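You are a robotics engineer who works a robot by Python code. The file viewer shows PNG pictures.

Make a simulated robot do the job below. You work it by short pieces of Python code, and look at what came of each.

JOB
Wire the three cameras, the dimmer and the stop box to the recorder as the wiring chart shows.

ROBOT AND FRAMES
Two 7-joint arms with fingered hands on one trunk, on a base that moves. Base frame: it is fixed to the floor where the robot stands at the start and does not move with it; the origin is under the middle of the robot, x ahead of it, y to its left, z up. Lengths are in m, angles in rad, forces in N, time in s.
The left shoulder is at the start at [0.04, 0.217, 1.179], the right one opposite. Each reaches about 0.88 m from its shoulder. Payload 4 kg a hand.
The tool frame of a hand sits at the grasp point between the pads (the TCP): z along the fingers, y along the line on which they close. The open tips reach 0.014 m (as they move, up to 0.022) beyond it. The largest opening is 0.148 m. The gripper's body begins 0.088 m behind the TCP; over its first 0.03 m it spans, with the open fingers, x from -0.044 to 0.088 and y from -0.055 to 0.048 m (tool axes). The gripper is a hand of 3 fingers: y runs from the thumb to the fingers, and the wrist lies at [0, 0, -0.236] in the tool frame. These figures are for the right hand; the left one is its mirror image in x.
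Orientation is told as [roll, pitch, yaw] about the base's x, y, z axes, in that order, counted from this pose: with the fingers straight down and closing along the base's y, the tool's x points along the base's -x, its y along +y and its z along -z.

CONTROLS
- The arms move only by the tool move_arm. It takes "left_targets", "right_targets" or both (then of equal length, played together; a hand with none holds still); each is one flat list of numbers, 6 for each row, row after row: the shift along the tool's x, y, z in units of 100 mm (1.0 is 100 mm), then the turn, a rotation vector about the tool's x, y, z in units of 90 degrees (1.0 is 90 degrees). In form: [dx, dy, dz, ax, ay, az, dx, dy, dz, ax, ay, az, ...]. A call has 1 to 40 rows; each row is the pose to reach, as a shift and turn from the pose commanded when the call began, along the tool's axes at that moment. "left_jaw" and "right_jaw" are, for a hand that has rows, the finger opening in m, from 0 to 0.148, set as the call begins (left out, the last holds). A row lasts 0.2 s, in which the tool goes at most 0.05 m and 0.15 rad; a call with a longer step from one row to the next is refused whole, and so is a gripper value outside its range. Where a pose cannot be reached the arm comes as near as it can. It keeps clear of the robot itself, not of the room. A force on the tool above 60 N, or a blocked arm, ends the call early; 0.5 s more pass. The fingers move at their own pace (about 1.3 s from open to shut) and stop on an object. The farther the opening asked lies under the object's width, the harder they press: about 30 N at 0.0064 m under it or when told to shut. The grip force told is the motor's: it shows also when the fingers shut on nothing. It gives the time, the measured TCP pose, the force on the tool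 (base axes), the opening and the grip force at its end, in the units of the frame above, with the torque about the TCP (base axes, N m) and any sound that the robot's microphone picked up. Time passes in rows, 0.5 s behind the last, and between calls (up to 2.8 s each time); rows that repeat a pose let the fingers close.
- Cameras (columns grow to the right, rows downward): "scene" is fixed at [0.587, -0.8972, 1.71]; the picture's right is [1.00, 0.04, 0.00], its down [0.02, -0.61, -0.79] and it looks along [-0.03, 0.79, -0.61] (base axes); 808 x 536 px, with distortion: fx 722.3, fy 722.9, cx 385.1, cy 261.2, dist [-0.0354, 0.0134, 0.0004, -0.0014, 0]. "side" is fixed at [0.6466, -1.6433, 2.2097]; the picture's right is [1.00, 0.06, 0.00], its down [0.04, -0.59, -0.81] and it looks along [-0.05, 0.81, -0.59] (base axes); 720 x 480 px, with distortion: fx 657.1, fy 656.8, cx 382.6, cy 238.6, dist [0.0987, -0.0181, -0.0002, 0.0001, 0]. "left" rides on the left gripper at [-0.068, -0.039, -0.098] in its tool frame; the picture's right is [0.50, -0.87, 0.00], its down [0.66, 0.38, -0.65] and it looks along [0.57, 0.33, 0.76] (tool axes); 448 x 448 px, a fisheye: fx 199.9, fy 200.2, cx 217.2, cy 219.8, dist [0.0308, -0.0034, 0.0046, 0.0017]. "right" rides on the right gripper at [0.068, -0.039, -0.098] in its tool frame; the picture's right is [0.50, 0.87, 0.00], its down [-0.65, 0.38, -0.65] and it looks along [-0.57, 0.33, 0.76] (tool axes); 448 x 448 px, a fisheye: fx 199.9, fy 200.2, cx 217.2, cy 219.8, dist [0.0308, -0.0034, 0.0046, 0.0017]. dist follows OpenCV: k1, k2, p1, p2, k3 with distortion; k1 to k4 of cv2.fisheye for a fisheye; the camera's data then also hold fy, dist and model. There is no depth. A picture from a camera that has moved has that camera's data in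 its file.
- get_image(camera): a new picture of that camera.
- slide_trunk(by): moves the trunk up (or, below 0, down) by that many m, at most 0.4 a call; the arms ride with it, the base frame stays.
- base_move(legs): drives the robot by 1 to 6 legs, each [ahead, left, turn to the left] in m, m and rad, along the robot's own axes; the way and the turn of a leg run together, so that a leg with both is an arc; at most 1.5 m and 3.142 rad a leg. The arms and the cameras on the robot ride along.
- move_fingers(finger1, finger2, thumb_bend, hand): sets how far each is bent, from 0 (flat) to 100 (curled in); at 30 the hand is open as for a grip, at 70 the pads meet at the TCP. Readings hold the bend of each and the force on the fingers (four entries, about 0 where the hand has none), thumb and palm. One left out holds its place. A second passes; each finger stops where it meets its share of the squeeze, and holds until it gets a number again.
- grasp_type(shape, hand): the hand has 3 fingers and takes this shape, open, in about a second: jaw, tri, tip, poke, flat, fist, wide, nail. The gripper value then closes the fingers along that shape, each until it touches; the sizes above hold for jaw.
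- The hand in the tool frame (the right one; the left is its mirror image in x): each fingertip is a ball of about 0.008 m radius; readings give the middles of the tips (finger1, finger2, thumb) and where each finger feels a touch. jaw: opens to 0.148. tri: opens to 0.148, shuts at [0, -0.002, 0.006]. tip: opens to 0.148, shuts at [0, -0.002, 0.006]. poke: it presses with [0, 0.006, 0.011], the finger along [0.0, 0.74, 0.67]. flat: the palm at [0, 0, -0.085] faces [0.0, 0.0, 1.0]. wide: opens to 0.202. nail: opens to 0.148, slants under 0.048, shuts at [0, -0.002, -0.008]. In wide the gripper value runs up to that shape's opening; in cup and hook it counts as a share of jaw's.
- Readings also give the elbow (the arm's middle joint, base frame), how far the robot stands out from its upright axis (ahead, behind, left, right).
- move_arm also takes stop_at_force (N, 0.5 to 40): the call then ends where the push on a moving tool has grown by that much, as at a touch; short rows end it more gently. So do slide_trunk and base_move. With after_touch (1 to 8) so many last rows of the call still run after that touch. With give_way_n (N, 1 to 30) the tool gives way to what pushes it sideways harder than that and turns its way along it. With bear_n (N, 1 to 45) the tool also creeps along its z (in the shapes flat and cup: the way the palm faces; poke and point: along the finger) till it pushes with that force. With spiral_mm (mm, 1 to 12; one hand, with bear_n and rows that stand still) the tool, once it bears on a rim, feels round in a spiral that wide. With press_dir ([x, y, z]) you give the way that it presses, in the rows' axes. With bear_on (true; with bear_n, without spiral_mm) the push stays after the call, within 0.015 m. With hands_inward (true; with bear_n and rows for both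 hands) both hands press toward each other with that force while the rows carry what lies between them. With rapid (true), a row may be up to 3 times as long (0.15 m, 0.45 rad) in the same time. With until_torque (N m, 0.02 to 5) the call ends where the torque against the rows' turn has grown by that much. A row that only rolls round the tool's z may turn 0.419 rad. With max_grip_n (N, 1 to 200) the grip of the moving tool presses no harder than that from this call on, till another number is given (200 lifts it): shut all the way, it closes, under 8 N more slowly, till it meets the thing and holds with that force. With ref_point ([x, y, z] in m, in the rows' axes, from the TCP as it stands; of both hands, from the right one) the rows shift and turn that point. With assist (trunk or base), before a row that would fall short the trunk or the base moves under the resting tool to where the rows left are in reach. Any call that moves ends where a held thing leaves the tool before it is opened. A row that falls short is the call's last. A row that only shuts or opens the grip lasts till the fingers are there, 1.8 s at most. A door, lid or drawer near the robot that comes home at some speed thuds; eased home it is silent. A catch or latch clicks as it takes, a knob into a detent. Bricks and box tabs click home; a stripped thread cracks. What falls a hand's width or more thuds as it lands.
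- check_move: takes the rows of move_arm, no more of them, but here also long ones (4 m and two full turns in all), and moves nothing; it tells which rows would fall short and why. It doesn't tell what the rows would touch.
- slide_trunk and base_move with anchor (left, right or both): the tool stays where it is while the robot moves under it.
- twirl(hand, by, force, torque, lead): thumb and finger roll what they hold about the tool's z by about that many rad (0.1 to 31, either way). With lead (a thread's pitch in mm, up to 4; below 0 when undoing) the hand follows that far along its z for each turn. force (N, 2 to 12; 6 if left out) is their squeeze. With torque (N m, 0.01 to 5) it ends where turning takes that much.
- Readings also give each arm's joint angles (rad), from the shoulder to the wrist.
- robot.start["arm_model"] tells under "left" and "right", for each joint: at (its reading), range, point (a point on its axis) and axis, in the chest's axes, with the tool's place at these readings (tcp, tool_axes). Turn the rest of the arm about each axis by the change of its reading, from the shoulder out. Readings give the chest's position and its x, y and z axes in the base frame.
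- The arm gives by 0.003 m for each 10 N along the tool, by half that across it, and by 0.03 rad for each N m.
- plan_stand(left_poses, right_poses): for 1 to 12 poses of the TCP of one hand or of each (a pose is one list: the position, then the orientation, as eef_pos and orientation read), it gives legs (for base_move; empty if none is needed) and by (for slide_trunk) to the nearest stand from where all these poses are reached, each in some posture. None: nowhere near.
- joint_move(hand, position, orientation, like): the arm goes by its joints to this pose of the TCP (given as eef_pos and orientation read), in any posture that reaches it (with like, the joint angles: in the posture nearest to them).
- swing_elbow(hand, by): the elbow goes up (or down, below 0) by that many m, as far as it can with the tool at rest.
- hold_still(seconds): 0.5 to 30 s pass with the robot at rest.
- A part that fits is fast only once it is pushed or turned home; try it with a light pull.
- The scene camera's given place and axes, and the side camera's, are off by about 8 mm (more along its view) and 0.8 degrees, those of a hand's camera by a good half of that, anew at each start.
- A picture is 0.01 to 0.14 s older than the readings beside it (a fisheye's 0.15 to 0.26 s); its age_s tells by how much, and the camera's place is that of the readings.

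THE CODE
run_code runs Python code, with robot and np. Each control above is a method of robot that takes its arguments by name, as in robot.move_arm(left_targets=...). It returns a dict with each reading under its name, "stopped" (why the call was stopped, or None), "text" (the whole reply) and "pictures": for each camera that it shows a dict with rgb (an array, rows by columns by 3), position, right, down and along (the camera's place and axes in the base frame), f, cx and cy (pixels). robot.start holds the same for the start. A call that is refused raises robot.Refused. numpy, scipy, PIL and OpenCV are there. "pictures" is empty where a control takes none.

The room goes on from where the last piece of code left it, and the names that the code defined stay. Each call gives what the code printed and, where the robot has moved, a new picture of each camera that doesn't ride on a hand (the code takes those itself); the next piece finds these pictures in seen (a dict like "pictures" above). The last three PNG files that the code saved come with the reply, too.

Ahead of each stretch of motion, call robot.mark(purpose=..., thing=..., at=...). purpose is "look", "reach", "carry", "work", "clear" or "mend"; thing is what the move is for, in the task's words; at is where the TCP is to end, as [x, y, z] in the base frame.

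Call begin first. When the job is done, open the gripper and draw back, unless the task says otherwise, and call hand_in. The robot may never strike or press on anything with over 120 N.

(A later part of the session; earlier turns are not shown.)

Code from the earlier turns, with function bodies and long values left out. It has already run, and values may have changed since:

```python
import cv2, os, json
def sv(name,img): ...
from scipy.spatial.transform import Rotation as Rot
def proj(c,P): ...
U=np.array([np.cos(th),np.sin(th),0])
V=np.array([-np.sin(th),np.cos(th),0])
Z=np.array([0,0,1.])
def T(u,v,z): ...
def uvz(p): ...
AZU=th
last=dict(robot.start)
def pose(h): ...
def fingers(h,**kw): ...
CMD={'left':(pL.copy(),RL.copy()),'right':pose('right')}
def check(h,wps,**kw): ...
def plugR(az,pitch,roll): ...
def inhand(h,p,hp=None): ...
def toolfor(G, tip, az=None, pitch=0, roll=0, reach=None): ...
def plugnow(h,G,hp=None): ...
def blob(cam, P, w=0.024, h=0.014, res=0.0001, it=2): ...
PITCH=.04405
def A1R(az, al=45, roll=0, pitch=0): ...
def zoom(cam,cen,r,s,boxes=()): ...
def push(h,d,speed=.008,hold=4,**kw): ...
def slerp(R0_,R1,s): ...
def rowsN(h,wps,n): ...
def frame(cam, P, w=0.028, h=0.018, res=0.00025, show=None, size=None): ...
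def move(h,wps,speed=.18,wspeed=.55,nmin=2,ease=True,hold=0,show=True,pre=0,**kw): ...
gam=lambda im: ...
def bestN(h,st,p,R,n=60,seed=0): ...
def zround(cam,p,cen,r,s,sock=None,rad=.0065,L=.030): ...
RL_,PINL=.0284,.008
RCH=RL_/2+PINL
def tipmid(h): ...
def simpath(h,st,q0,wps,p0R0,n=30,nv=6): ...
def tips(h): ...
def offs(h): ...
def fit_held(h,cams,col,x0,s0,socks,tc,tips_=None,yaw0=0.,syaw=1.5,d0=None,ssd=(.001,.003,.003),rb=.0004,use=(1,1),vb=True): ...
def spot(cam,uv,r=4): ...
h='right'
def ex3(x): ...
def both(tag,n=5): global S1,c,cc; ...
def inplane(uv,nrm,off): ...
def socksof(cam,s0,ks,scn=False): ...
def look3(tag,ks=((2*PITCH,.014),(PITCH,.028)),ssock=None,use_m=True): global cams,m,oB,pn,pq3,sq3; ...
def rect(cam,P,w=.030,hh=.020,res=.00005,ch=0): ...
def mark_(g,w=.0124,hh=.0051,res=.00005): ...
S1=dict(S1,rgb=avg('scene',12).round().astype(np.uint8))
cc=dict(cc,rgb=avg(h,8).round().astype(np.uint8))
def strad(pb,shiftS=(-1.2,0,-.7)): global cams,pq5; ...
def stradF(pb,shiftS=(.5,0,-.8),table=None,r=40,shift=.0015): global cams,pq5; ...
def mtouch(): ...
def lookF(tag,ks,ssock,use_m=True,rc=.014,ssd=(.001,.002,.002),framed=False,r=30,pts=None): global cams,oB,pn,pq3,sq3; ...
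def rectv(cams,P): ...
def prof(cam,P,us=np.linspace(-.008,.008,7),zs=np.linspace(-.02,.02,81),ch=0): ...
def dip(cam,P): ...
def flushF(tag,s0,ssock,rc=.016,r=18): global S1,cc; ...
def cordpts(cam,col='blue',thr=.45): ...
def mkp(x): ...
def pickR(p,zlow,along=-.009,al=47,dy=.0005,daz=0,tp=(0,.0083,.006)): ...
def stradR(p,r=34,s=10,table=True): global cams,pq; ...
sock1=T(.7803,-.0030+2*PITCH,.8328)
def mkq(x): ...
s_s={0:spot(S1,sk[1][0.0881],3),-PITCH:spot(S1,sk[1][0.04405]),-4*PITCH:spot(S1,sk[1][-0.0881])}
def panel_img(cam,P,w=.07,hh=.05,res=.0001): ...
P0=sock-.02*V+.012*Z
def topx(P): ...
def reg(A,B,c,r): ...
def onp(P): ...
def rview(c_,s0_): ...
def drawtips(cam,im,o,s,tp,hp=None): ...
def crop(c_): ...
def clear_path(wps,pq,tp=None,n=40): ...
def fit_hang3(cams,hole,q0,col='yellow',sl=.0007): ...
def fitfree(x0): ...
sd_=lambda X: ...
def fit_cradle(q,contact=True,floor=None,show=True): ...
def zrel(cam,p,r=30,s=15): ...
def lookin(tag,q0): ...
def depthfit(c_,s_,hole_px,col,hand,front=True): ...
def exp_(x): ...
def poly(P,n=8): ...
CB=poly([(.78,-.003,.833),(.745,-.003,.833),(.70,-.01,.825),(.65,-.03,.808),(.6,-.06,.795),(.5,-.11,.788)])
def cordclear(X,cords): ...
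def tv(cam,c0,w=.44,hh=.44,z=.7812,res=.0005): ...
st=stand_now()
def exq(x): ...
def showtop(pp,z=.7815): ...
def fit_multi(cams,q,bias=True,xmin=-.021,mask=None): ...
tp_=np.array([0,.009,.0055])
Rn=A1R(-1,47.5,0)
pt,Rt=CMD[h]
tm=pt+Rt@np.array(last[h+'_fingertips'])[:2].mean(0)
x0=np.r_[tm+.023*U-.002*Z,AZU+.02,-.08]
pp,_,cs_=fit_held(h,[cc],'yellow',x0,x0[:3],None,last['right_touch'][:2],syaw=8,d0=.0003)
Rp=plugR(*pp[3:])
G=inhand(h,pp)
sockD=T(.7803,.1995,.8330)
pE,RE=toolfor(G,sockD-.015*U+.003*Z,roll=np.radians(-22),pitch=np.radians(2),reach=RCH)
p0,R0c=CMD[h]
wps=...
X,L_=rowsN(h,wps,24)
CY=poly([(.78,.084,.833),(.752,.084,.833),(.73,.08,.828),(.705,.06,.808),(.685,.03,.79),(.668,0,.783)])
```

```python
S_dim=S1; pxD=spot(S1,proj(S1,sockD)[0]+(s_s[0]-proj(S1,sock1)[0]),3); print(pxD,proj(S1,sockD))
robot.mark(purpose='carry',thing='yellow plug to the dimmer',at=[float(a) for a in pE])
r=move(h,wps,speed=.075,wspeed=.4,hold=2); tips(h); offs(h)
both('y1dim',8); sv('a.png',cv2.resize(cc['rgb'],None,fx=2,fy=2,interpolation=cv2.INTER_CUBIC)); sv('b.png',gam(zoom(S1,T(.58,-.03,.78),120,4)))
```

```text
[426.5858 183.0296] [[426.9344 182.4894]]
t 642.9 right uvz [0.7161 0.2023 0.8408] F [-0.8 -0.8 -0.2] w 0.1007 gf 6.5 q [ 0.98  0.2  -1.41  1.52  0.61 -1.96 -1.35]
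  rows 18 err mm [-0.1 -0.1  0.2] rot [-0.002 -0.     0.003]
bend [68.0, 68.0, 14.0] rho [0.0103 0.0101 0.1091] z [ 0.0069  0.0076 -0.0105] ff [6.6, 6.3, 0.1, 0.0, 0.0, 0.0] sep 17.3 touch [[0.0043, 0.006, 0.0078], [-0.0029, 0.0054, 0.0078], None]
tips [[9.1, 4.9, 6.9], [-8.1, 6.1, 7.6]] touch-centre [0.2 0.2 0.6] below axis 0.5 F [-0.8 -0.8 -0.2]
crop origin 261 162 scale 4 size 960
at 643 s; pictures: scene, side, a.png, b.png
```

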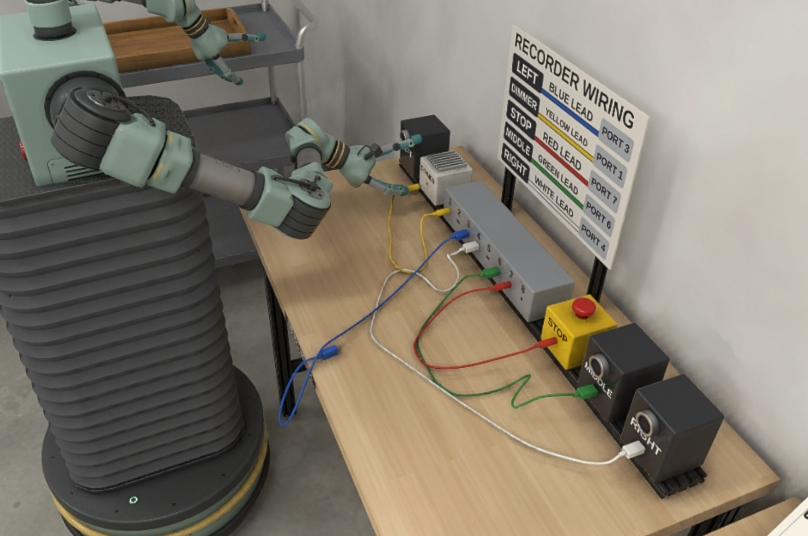

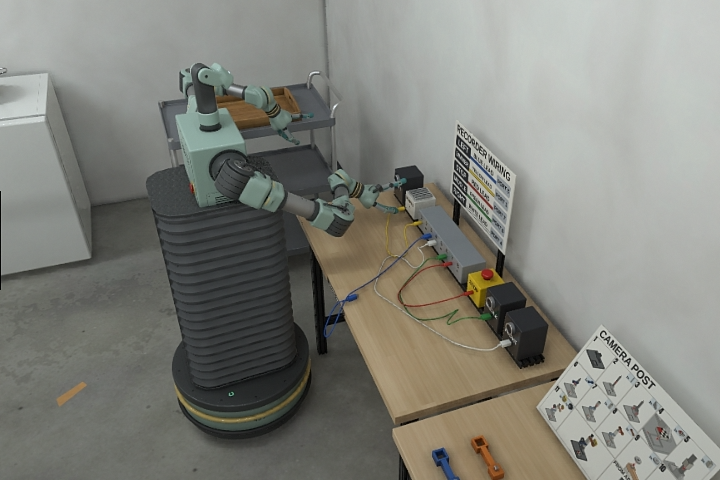

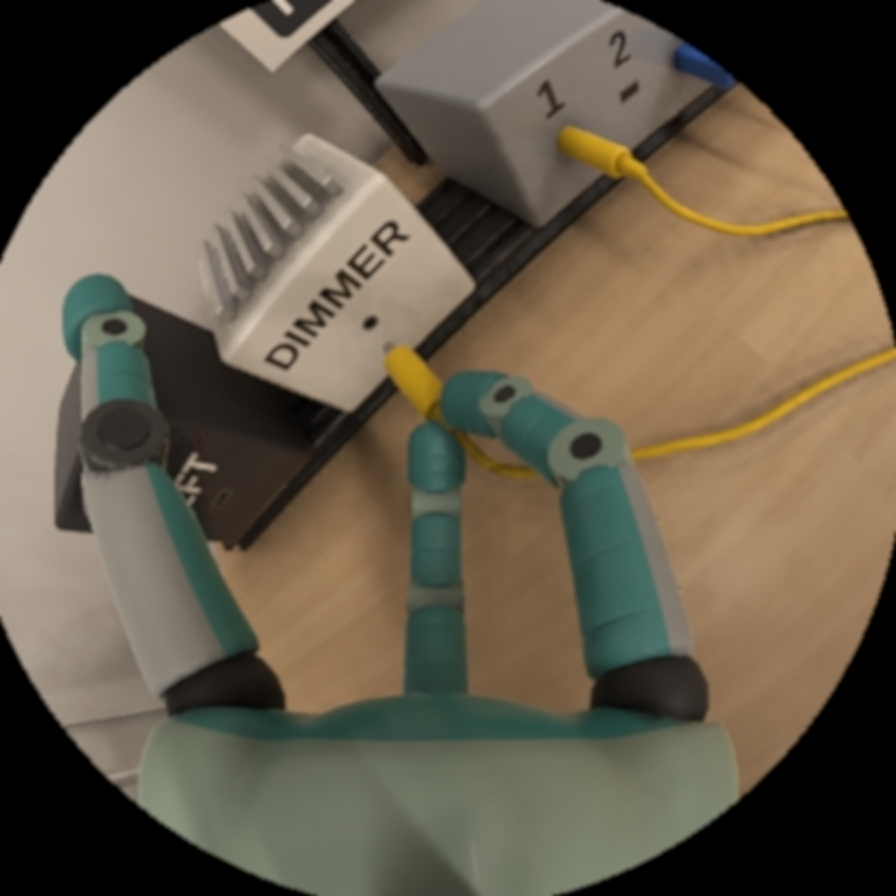

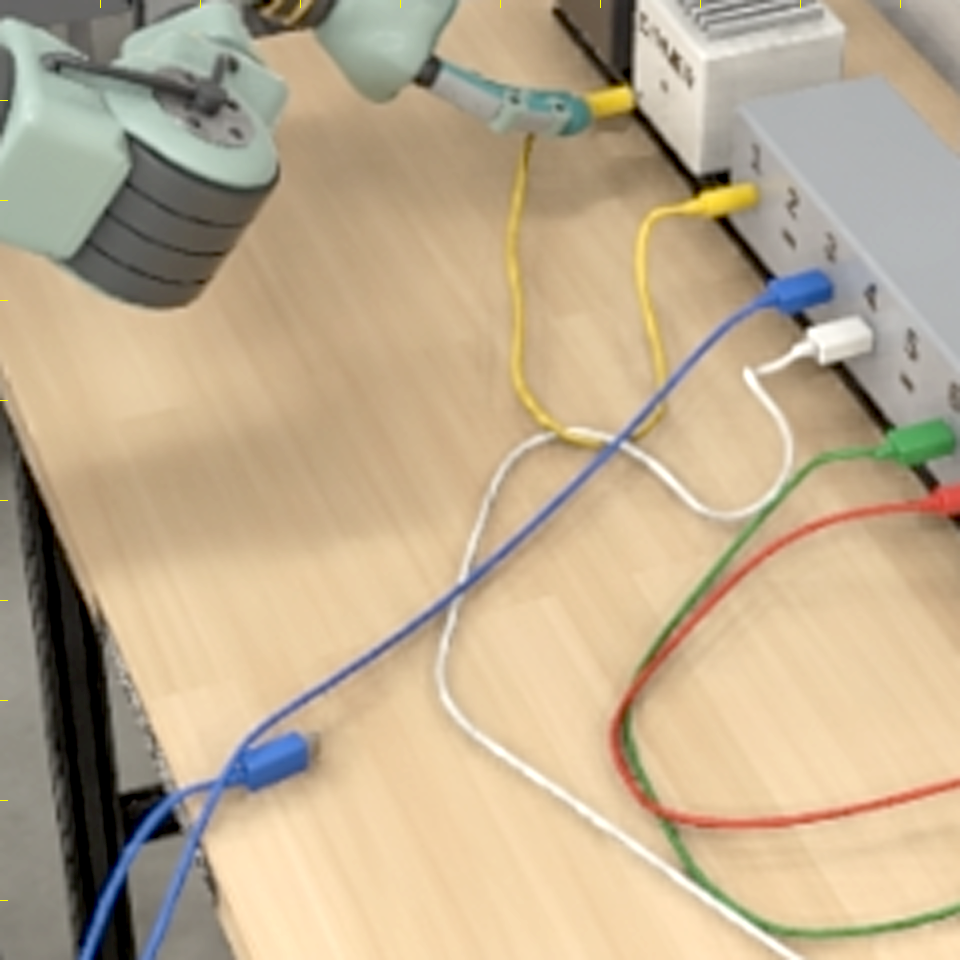

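```python
sock=sockD.copy(); DK=-(.1161+PITCH)
def dimsocks(full=True):
    b=blob(cc,sock+DK*V,it=4); o={DK:b[0]}
    if full: bb=blob(cc,sock,w=.016,h=.011,it=4); o[0]=bb[0]; print('hole',uvz(bb[1]),'port2',uvz(b[1]),bb[2])
    return o
sD={0:pxD,DK:s_s[-PITCH]}
s_h=dimsocks(); pn=plugnow(h,G)
pp,s1_,cs=fit_held(h,[cc,S1],'yellow',pn,sock,[s_h,sD],last['right_touch'][:2],syaw=8,d0=.0004)
sv('a.png',np.hstack([zround(cs[0],pp,pp[:3]+.006*U,45,10,s1_,rad=.0063,L=RL_),zround(cs[1],pp,pp[:3]+.01*U,18,25,s1_,rad=.0063,L=RL_)]))
bL=frame(cc,T(.7803,.3205,.833)); print('LEFT',uvz(bL[1]),bL[2])
```

```text
hole [0.7803 0.1989 0.8339] port2 [0.7803 0.0383 0.8338] (np.float64(0.005550914122768774), np.float64(0.0054580994248132455))
centre [0.7428 0.1989 0.8317] az 1.8 pitch -0.7 edge bias [0.06 0.28] pts [131, 52] rms 0.18 shift [-0.7 -0.8 -1.7] last res [ 0.   0.1 -0.6]
tip-sock [-14.9   0.7  -2.8] sd [0.7 0.5 1.2] sock [0.7799 0.1989 0.8342]
crop origin 159 140 scale 10 size 900 
crop origin 398 168 scale 25 size 900 
LEFT [0.7803 0.3187 0.8338] [ 1.8  -0.81  1.95  1.58 15.05  7.21 12.29  4.33]
at 643 s; pictures: a.png
```

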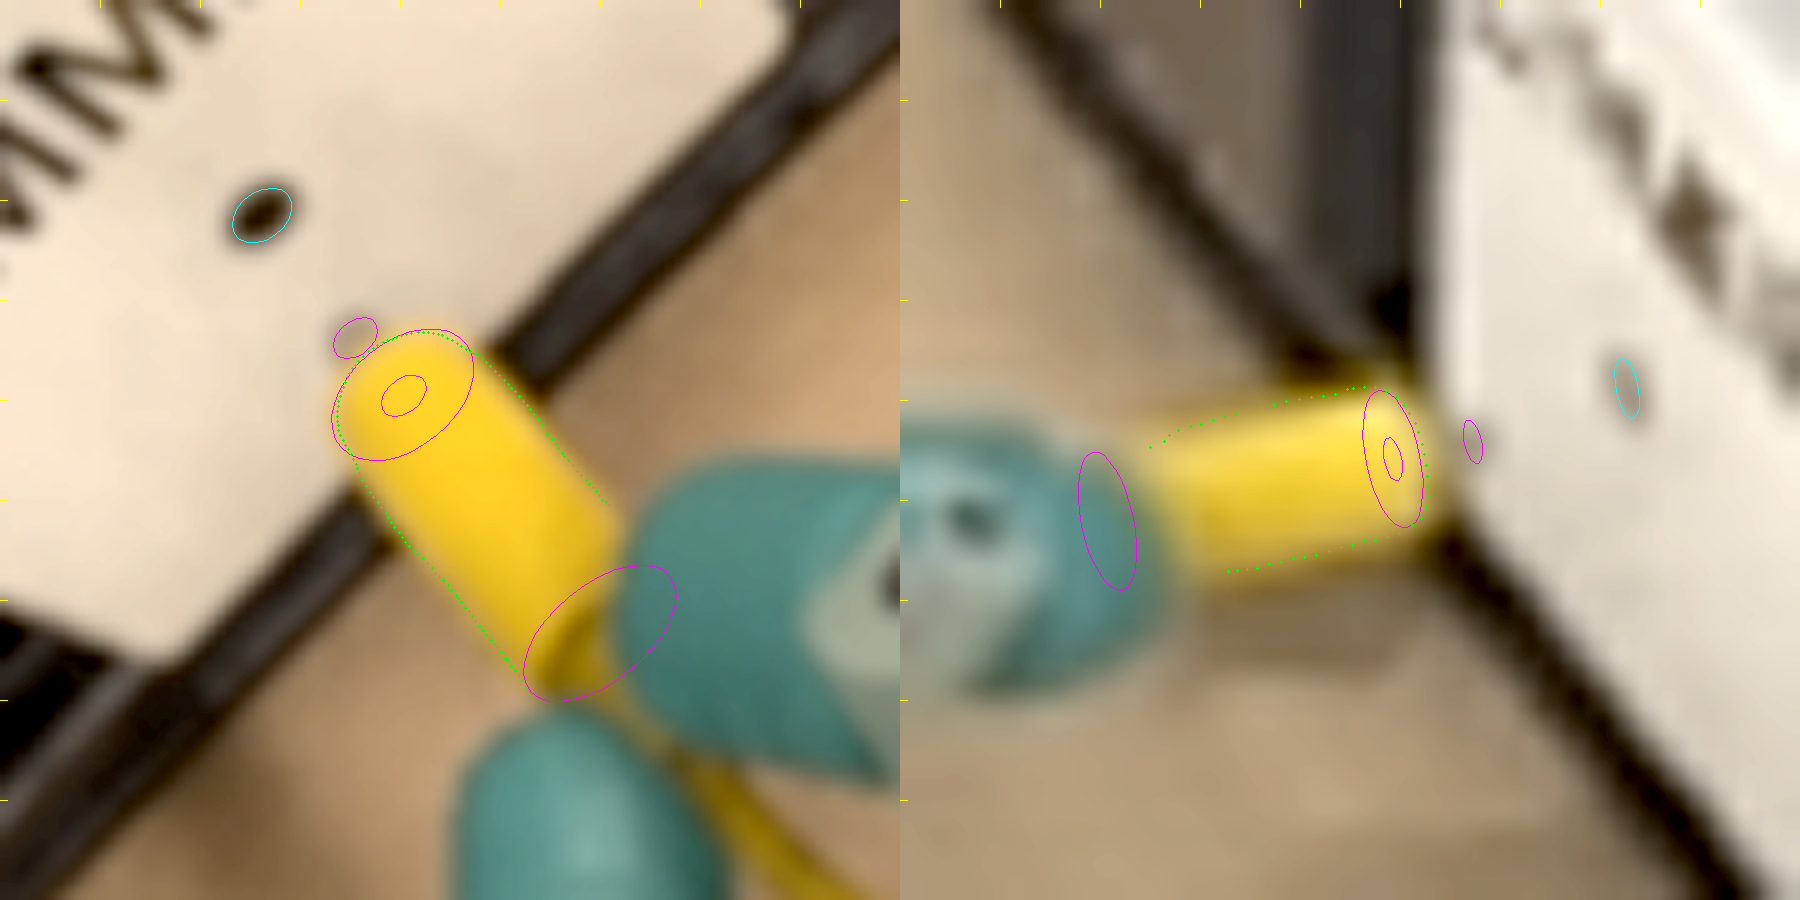

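```python
G=inhand(h,pp); sock=s1_.copy(); cc_far=cc
pN,RN=toolfor(G,sock-.0048*U+.0003*Z,az=AZU+np.radians(.5),pitch=np.radians(-.5),roll=0,reach=RCH)
r=move(h,[(pN,RN)],speed=.018,wspeed=.15,hold=2); tips(h); offs(h); print(uvz(RN[:,0]),uvz(RN[:,2]))
both('y1dim2',8)
s_h=dimsocks(False); s_h[0]=spot(cc,proj(cc,sock)[0],3); print(s_h[0],proj(cc,sock)[0])
pp,s1_,cs=fit_held(h,[cc,S1],'yellow',plugnow(h,G),sock,[s_h,sD],last['right_touch'][:2],syaw=8,d0=.0004)
sv('a.png',np.hstack([zround(cs[0],pp,pp[:3]+.008*U,30,15,s1_,rad=.0063,L=RL_),zround(cs[1],pp,pp[:3]+.01*U,15,30,s1_,rad=.0063,L=RL_)]))
```

```text
t 644.0 right uvz [0.7265 0.204  0.8435] F [ 1.  -0.8 -1.3] w 0.1009 gf 5.5 q [ 1.    0.18 -1.4   1.47  0.61 -1.94 -1.36]
  rows 5 err mm [ 0.2  1.2 -0.1] rot [-0.004  0.004  0.005]
bend [68.0, 68.0, 14.0] rho [0.0103 0.0101 0.1091] z [ 0.0069  0.0076 -0.0105] ff [6.6, 6.2, 0.0, 0.0, 0.0, 0.0] sep 17.3 touch [[0.0035, 0.0064, 0.0081], [-0.0037, 0.0055, 0.0084], None]
tips [[9.1, 4.9, 6.9], [-8.1, 6.1, 7.6]] touch-centre [-0.6  0.5  1. ] below axis 1.0 F [ 1.  -0.8 -1.3]
[-0.0711 -0.9266  0.3692] [ 0.815  -0.2673 -0.5141]
[191.3337 168.9869] [191.5515 170.1194]
centre [0.7529 0.1987 0.8348] az -0.3 pitch 0.8 edge bias [-0.1   0.11] pts [128, 47] rms 0.28 shift [-1.2 -0.9 -1.7] last res [-0.  -0.1 -0.4]
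tip-sock [-4.9  0.3  0.4] sd [0.8 0.6 1.1] sock [0.78   0.1982 0.8347]
crop origin 173 154 scale 15 size 900 
crop origin 405 169 scale 30 size 900
at 644 s; pictures: scene, side, a.png
```

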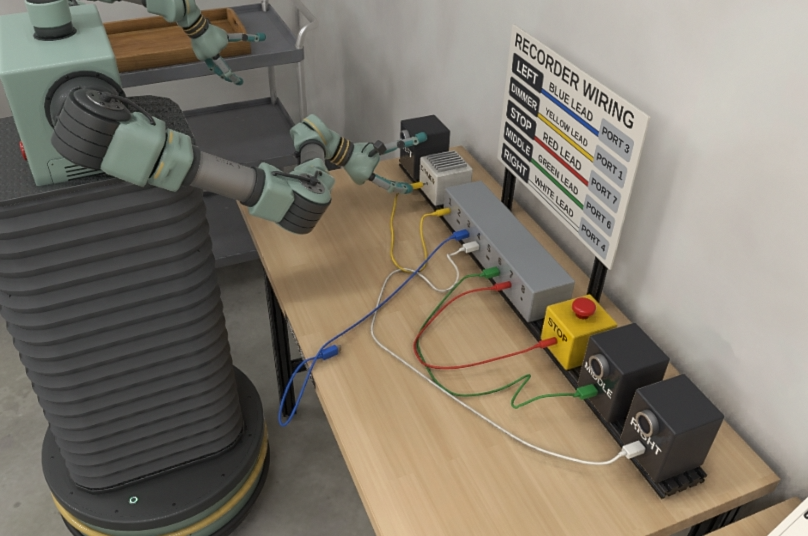

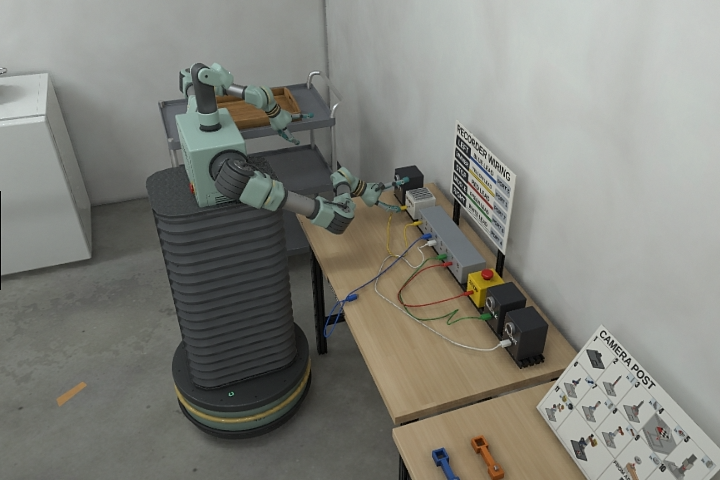

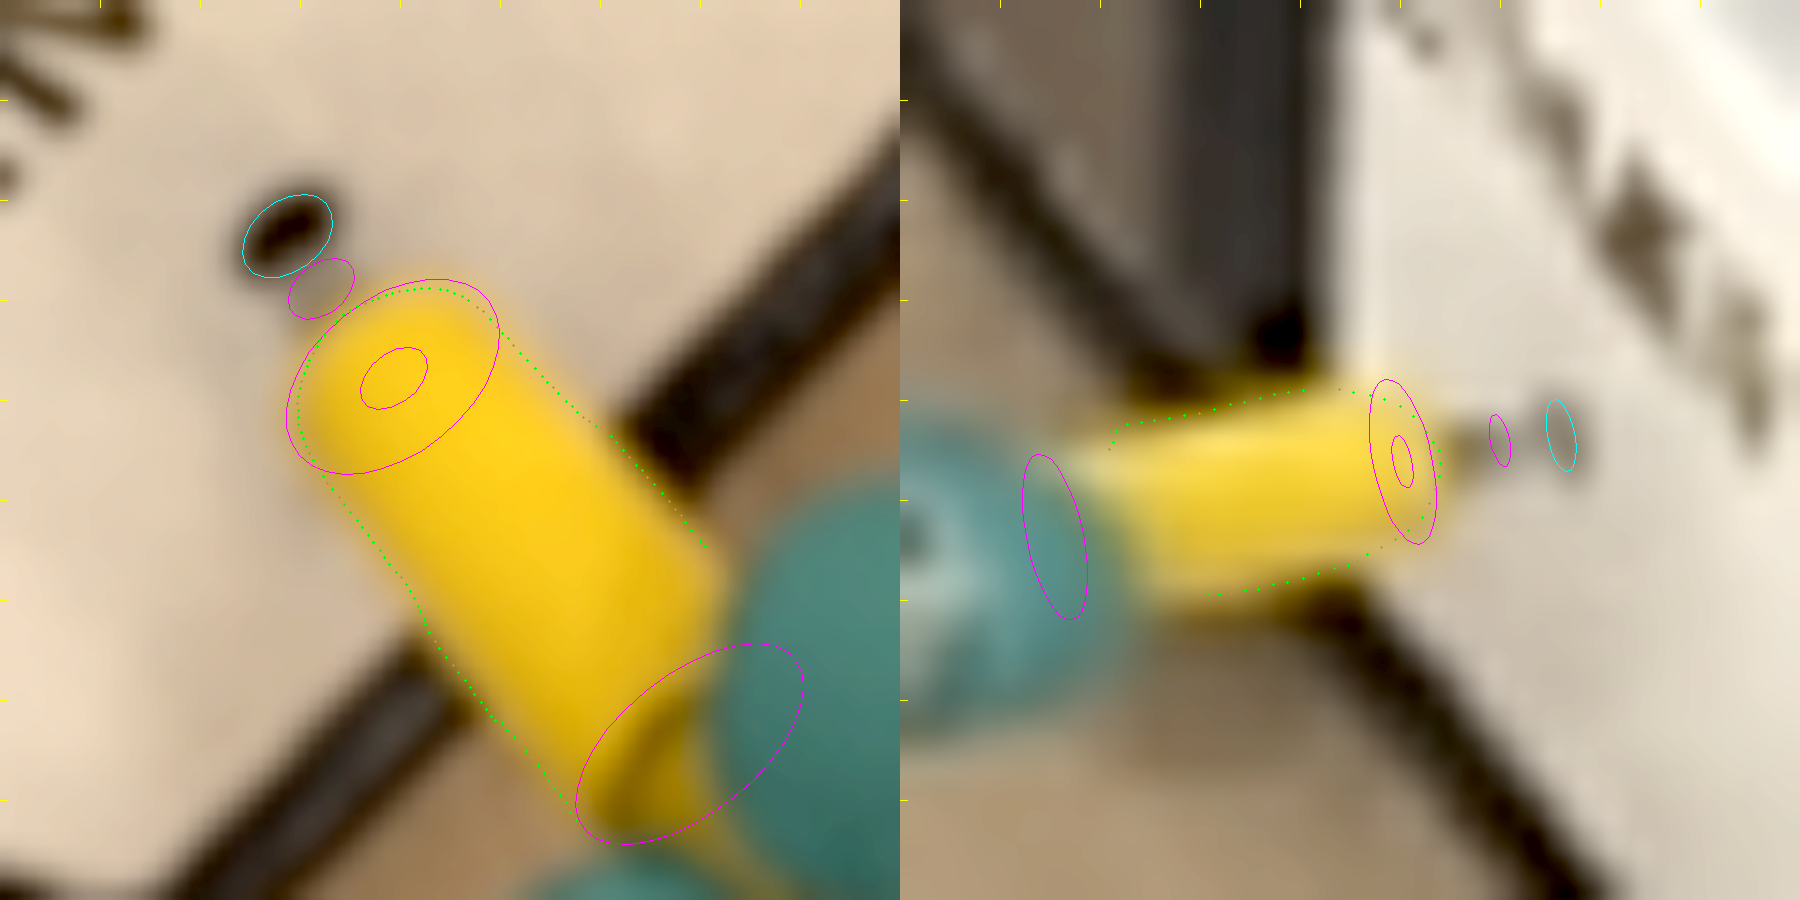

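```python
G=inhand(h,pp); sock=s1_.copy()
robot.mark(purpose='work',thing='yellow plug into the dimmer',at=[float(a) for a in CMD[h][0]+.026*U])
r=push(h,[7.2,-.3,-.1],speed=.008,hold=3); tipmid(h); offs(h)
def lookinD(tag,q0):
    both(tag,8); b2_=blob(cc,sock+DK*V,it=4); P=b2_[1]-DK*V+dofs; hole_h=proj(cc,P)[0]
    qh,ph,cs=fit_hang3([cc,S1],[hole_h,pxD],q0,col='yellow')
    sv('a.png',np.hstack([zround(cs[0],ph,sock-.018*U,36,12,sock,rad=.0063,L=RL_),zround(cs[1],ph,sock-.018*U,16,27,sock,rad=.0063,L=RL_)]))
    pt,Rt=CMD[h]; Rp=plugR(*ph[3:]); sh=cs[0]['position']-cc['position']; print('tips in plug frame',[((pt+sh+Rt@np.array(t)-ph[:3])@Rp*1e3).round(1) for t in last[h+'_fingertips'][:2]])
    return qh,ph,cs
dofs=blob(cc_far,sock,w=.016,h=.011,it=4)[1]-(blob(cc_far,sock+DK*V,it=4)[1]-DK*V); print(uvz(dofs))
qh,ph,cs=lookinD('y1in',[0,AZU,0,0,0])
```

```text
t 645.7 right uvz [0.7316 0.2041 0.8425] F [-3.8 -0.9 -0.5] w 0.1015 gf 7.4 q [ 1.01  0.17 -1.41  1.44  0.61 -1.91 -1.37]
  rows 8 err mm [-2.   1.6 -1. ] rot [-0.005  0.005  0.005]
bend [68.0, 68.0, 14.0] rho [0.0114 0.0101 0.1091] z [ 0.0072  0.0076 -0.0105] ff [7.6, 6.7, 0.1, 0.0, 0.1, 0.0] sep 17.9 touch [[0.004, 0.0071, 0.0083], [-0.0023, 0.0059, 0.008], None]
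torque [-0.002  0.045 -0.02 ] [[0.0098, 0.0058, 0.0072], [-0.0081, 0.0061, 0.0076], [0.0, -0.1091, -0.0105]]
tipmid [0.7341 0.1998 0.8344] rel sock [-45.9   1.5  -0.3] meanF [-3.5 -0.1  0.4]
tips [[9.8, 5.8, 7.2], [-8.1, 6.1, 7.6]] touch-centre [0.  0.6 0.8] below axis 0.9 F [-3.8 -0.9 -0.5]
[-0.      0.0002  0.0001]
depth -0.4 az 1.5 pitch -3.2 [-1.8  0. ] rms 0.33 [130, 45] sd 0.5 [1.  1.6] cam shift [-0.4 -1.4 -0.7]
crop origin 169 153 scale 12 size 864 
crop origin 403 169 scale 27 size 864 
tips in plug frame [array([-22.8,  -6.7,   1. ]), array([-20.6,   9.6,  -5.9])]
at 646 s; pictures: scene, side, a.png
```

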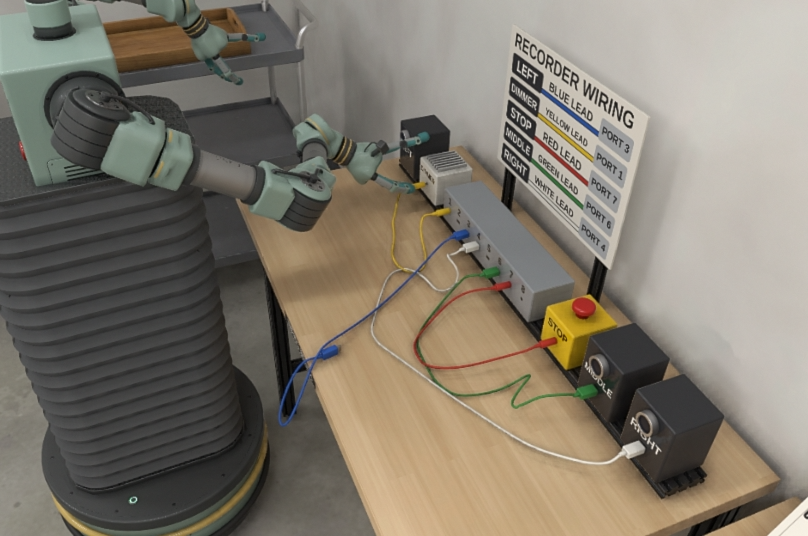

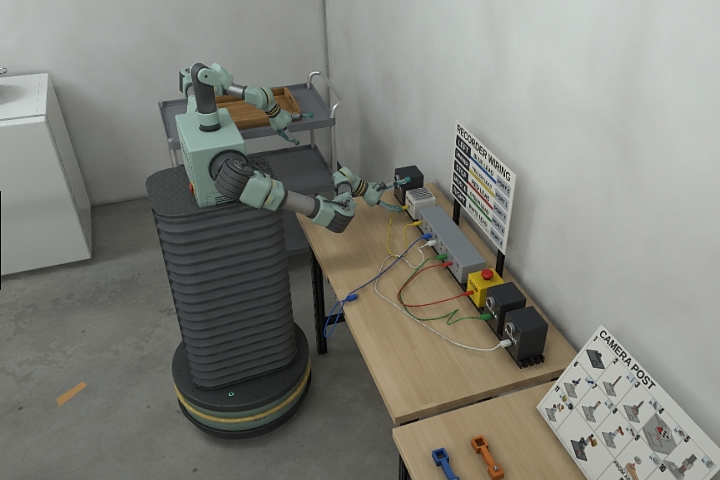

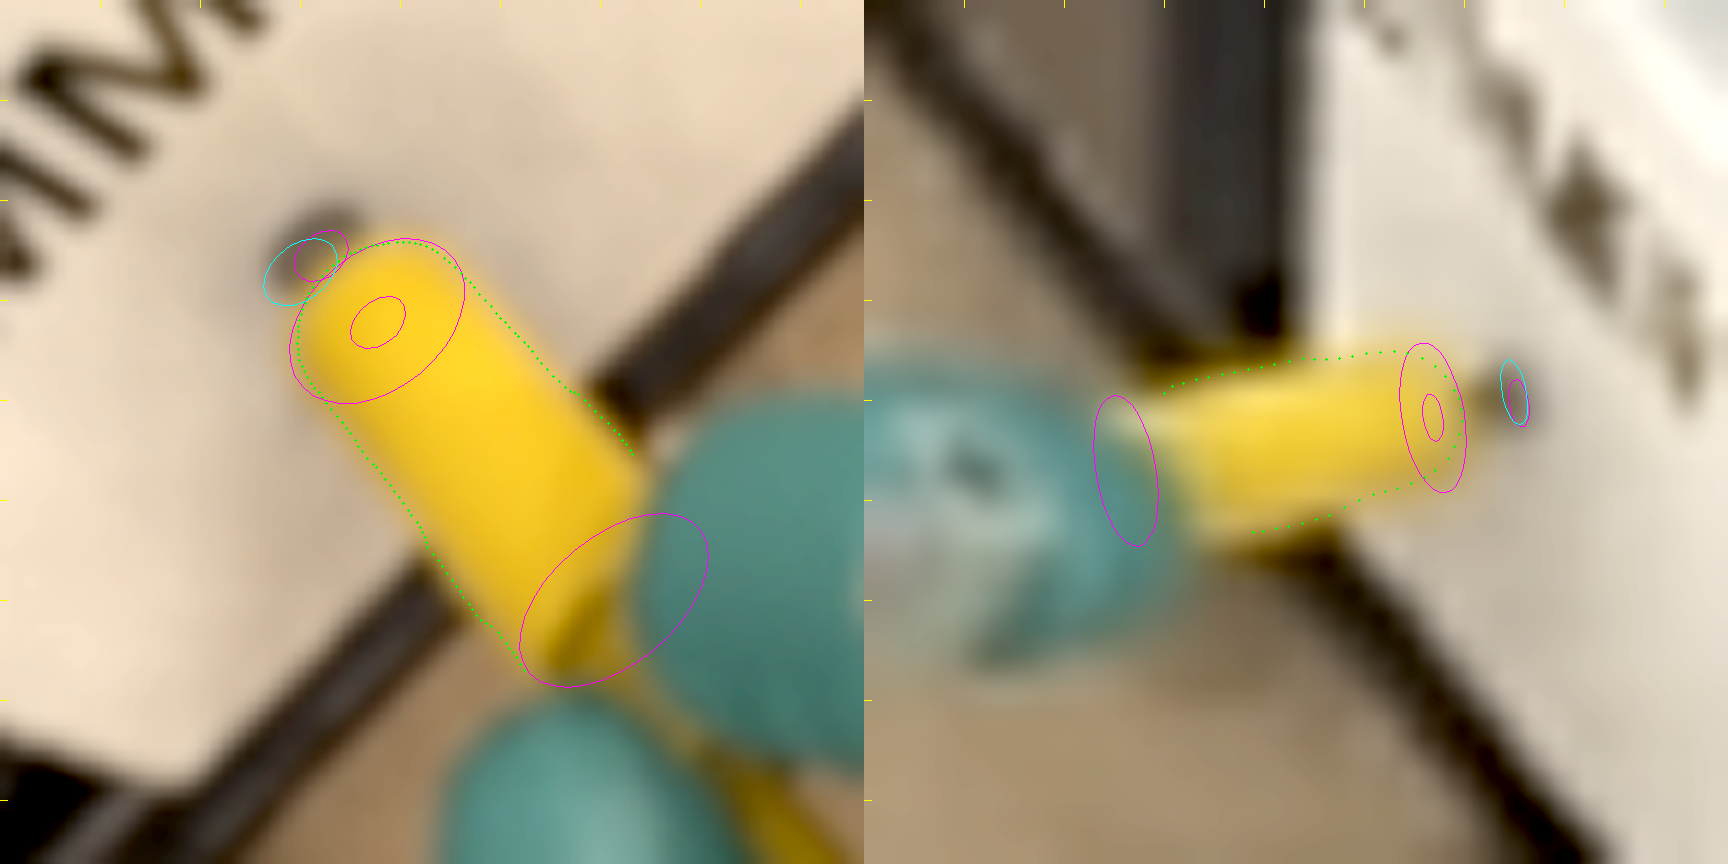

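```python
def hole_by_text(cam):
    global P0
    P0=sock+.015*Z; A=panel_img(cc_far,P0,.08,.05); B=panel_img(cam,P0,.08,.05)
    t=A[60:200,200:600]; m=cv2.matchTemplate(B[10:250,150:650],t,cv2.TM_CCOEFF_NORMED); j=np.unravel_index(m.argmax(),m.shape); sh=np.array([j[1]-50,j[0]-50])*.0001
    hb=blob(cc_far,sock,w=.016,h=.011,it=4)[1]; print('text shift',sh*1e3,m.max()); return hb-V*sh[0]-Z*sh[1]
Ph=hole_by_text(cc)
qh,ph,cs=fit_hang3([cc,S1],[proj(cc,Ph)[0],pxD],qh,col='yellow')
im=rview(cc,Ph); cv2.circle(im,(275,300),68,(0,255,255),1)
sv('a.png',np.hstack([rview(cc,Ph),im]))
```

```text
text shift [ 1.2 -1.6] 0.9946086
depth 0.6 az 0.3 pitch -0.2 [-0.1 -0.2] rms 0.24 [130, 45] sd 0.5 [0.9 1.7] cam shift [-0.6  0.4 -0.5]
at 646 s; pictures: a.png
```

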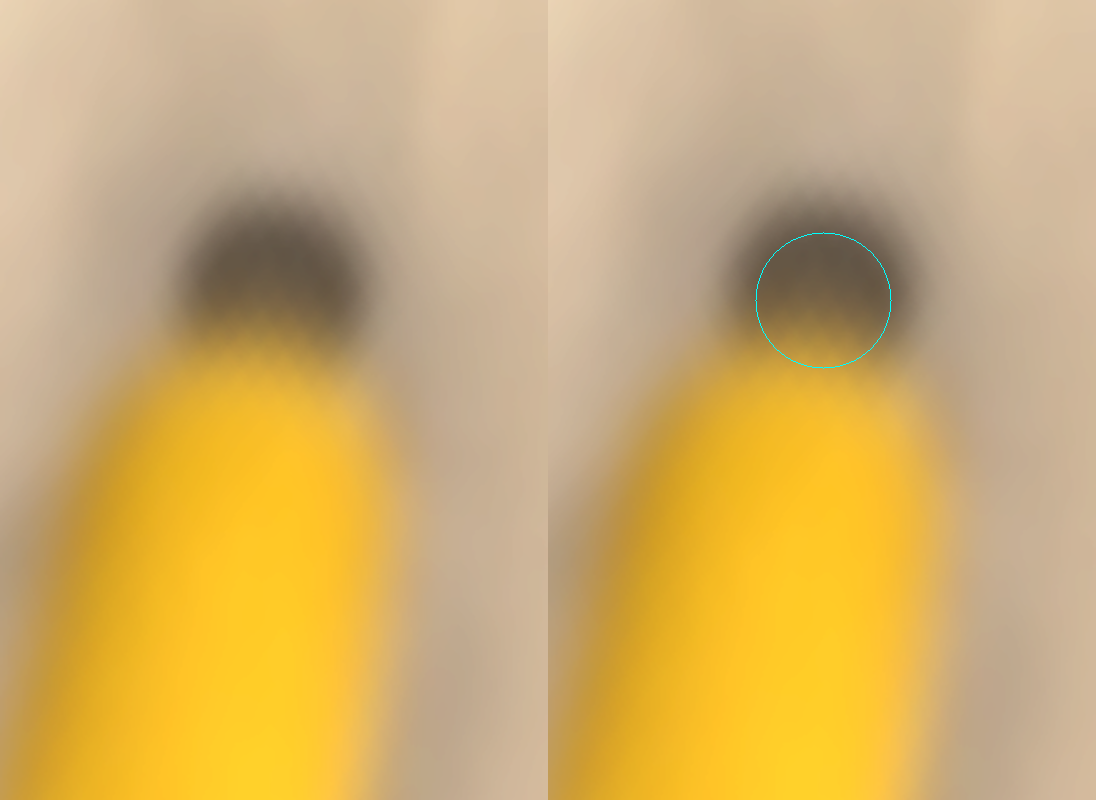

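```python
pt,Rt=CMD[h]; tm_t=np.array([0,.0055,.007]); Pm=pt+Rt@tm_t
Rn=Rt@Rot.from_rotvec([-np.radians(6),0,0]).as_matrix(); UP=np.cross(Rn[:,0],U); UP/=np.linalg.norm(UP); Rn=Rot.from_rotvec(UP*np.radians(3)).as_matrix()@Rn; print(uvz(Rn[:,0]),uvz(Rn[:,2]))
r=move(h,[(Pm+.008*U+.0024*UP-.0012*V-Rn@tm_t,Rn)],speed=.008,wspeed=.2,ease=False,hold=3); tips(h); tipmid(h); offs(h)
def lookinD(tag,q0):
    both(tag,8); Ph=hole_by_text(cc)
    qh,ph,cs=fit_hang3([cc,S1],[proj(cc,Ph)[0],pxD],q0,col='yellow'); depthfit(cc,sock,proj(cc,Ph)[0],'yellow',True); depthfit(S1,sock,pxD,'yellow',False)
    sv('a.png',np.hstack([zround(cs[0],ph,sock-.018*U,36,12,sock,rad=.0063,L=RL_),zround(cs[1],ph,sock-.018*U,16,27,sock,rad=.0063,L=RL_)]))
    return qh,ph,cs
qh,ph,cs=lookinD('y1p1',[.003,AZU,0,0,0])
```

```text
[-0.0188 -0.9288  0.3701] [ 0.7522 -0.2569 -0.6067]
t 647.7 right uvz [0.7389 0.2039 0.846 ] F [-9.8 -0.5  0.3] w 0.1054 gf 8.0 q [ 1.05  0.16 -1.37  1.39  0.74 -1.89 -1.47]
  rows 9 err mm [-3.5  1.7  0. ] rot [-0.001  0.008  0.001]
bend [66.0, 68.0, 18.0] rho [0.0138 0.0121 0.1104] z [ 0.0078  0.0079 -0.011 ] ff [7.9, 7.5, 0.0, 0.0, 0.0, 0.1] sep 17.8 touch [[0.0043, 0.0087, 0.0089], [-0.0021, 0.0086, 0.0077], None]
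tipmid [0.7386 0.1978 0.8353] rel sock [-41.4  -0.4   0.7] meanF [-9.4 -0.2 -0.1]
tips [[10.6, 8.8, 7.8], [-7.2, 9.7, 7.9]] touch-centre [-0.6 -0.6  0.5] below axis -0.1 F [-9.8 -0.5  0.3]
text shift [ 1.9 -5. ] 0.9627001
depth 3.5 az 3.0 pitch 1.7 [-0.3 -0. ] rms 0.25 [132, 42] sd 0.4 [1. 2.] cam shift [-2.2  0.6 -1.4]
yellow gap 4.25 dv -0.45 bias -0.24 n 102 rms 0.33
yellow gap 5.19 dv -1.12 bias -0.33 n 39 rms 0.61
crop origin 174 156 scale 12 size 864 
crop origin 403 169 scale 27 size 864
at 648 s; pictures: scene, side, a.png
```

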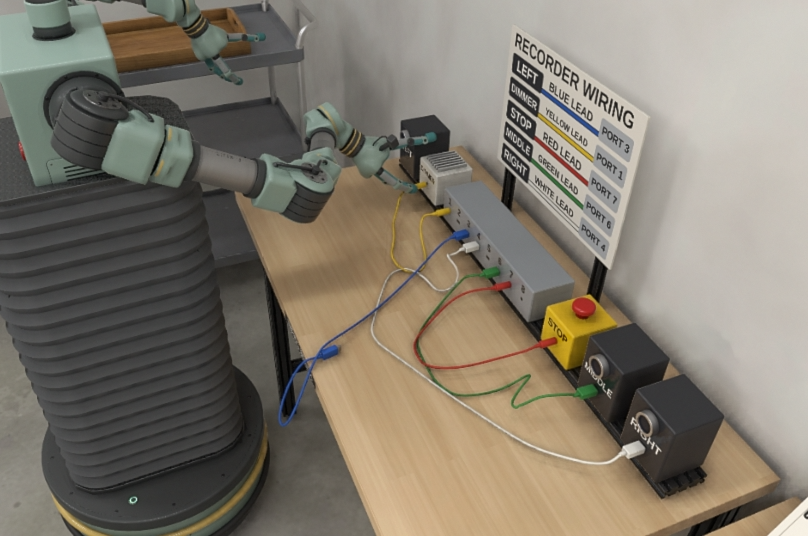

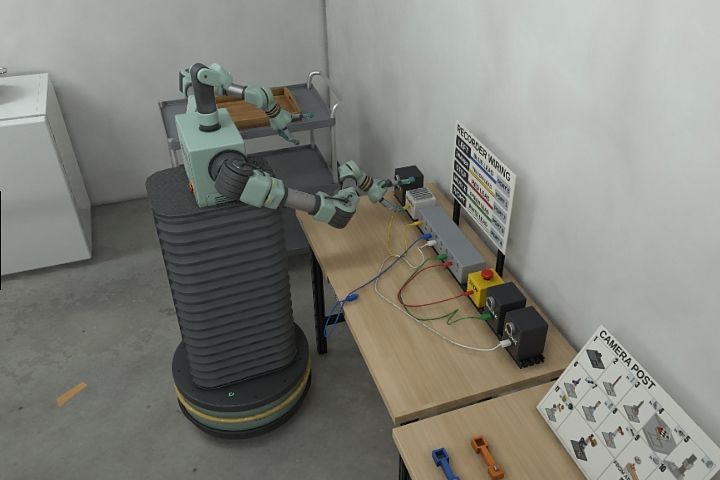

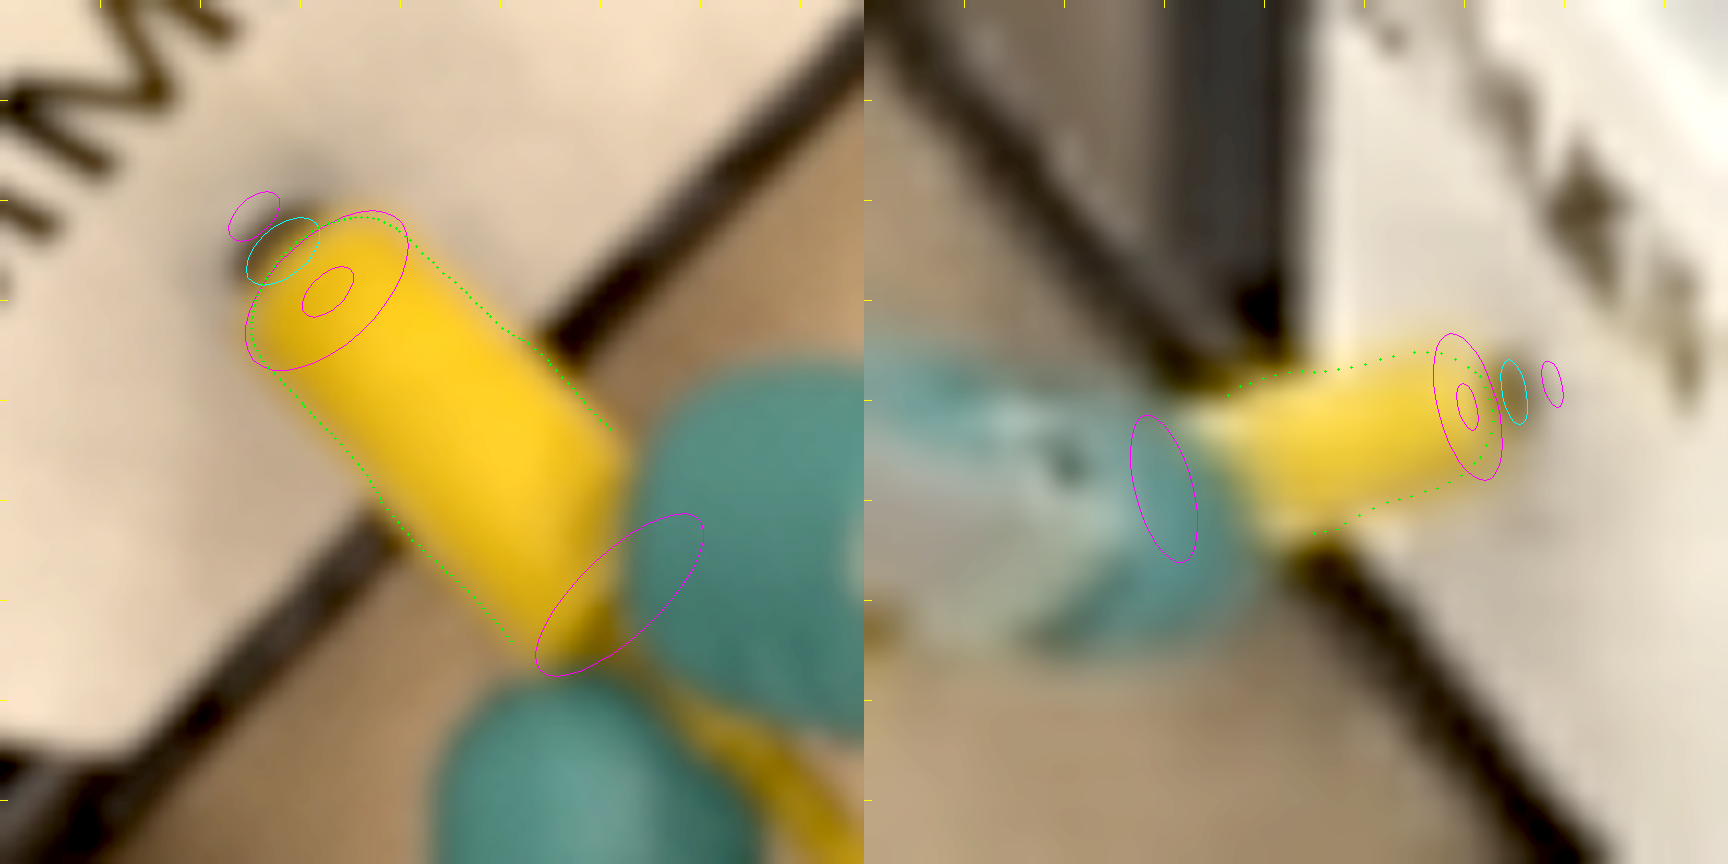

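```python
import inspect
print(pose(h), sock, UP)
```

```text
(array([0.5958, 0.4822, 0.846 ]), array([[ 0.358 , -0.5018,  0.7874],
       [-0.8581, -0.5093,  0.0655],
       [ 0.3681, -0.6991, -0.6129]])) [0.6358 0.4935 0.8347] [-0.1479  0.3393  0.929 ]
at 648 s; pictures: none, as the robot has not moved
```

```python
robot.mark(purpose='work',thing='yellow plug into the DIMMER socket',at=[float(x) for x in CMD[h][0]+T(.011,.001,.004)])
r=push(h,[11,1,4.0],speed=.008,hold=4); tipmid(h); offs(h)
qh,ph,cs=lookinD('y1home',[.0075,AZU,0,0,0])
```

```text
t 650.2 right uvz [0.7484 0.2068 0.8501] F [-17.6  -0.6   2.2] w 0.1096 gf 10.4 q [ 1.07  0.15 -1.37  1.35  0.74 -1.85 -1.5 ]
  rows 12 err mm [-5.   3.6  0.1] rot [-0.004  0.01   0.004]
bend [65.0, 66.0, 18.0] rho [0.0159 0.0155 0.1104] z [ 0.0079  0.0072 -0.011 ] ff [11.6, 9.4, 0.0, 0.0, 0.0, 0.1] sep 17.5 touch [[0.0063, 0.012, 0.0106], [-0.0026, 0.0124, 0.01], None]
torque [-0.05   0.262 -0.11 ] [[0.0095, 0.0127, 0.0079], [-0.008, 0.0133, 0.0072], [0.0005, -0.1104, -0.011]]
tipmid [0.7454 0.2007 0.8367] rel sock [-34.6   2.4   2. ] meanF [-17.5   0.2   1.6]
tips [[9.5, 12.7, 7.9], [-8.0, 13.3, 7.2]] touch-centre [ 1.1 -0.8  2.8] below axis 1.3 F [-17.6  -0.6   2.2]
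text shift [ 4.3 -5. ] 0.46566397
depth 11.2 az -0.1 pitch -0.5 [ 0.5 -0.3] rms 0.25 [128, 28] sd 0.4 [1.2 2.6] cam shift [-2.2  3.1 -0.8]
yellow gap -3.37 dv 0.51 bias -0.28 n 106 rms 0.20
yellow gap 0.60 dv 0.08 bias -0.40 n 37 rms 0.31
crop origin 189 165 scale 12 size 864 
crop origin 403 169 scale 27 size 864
at 650 s; pictures: scene, side, a.png
```

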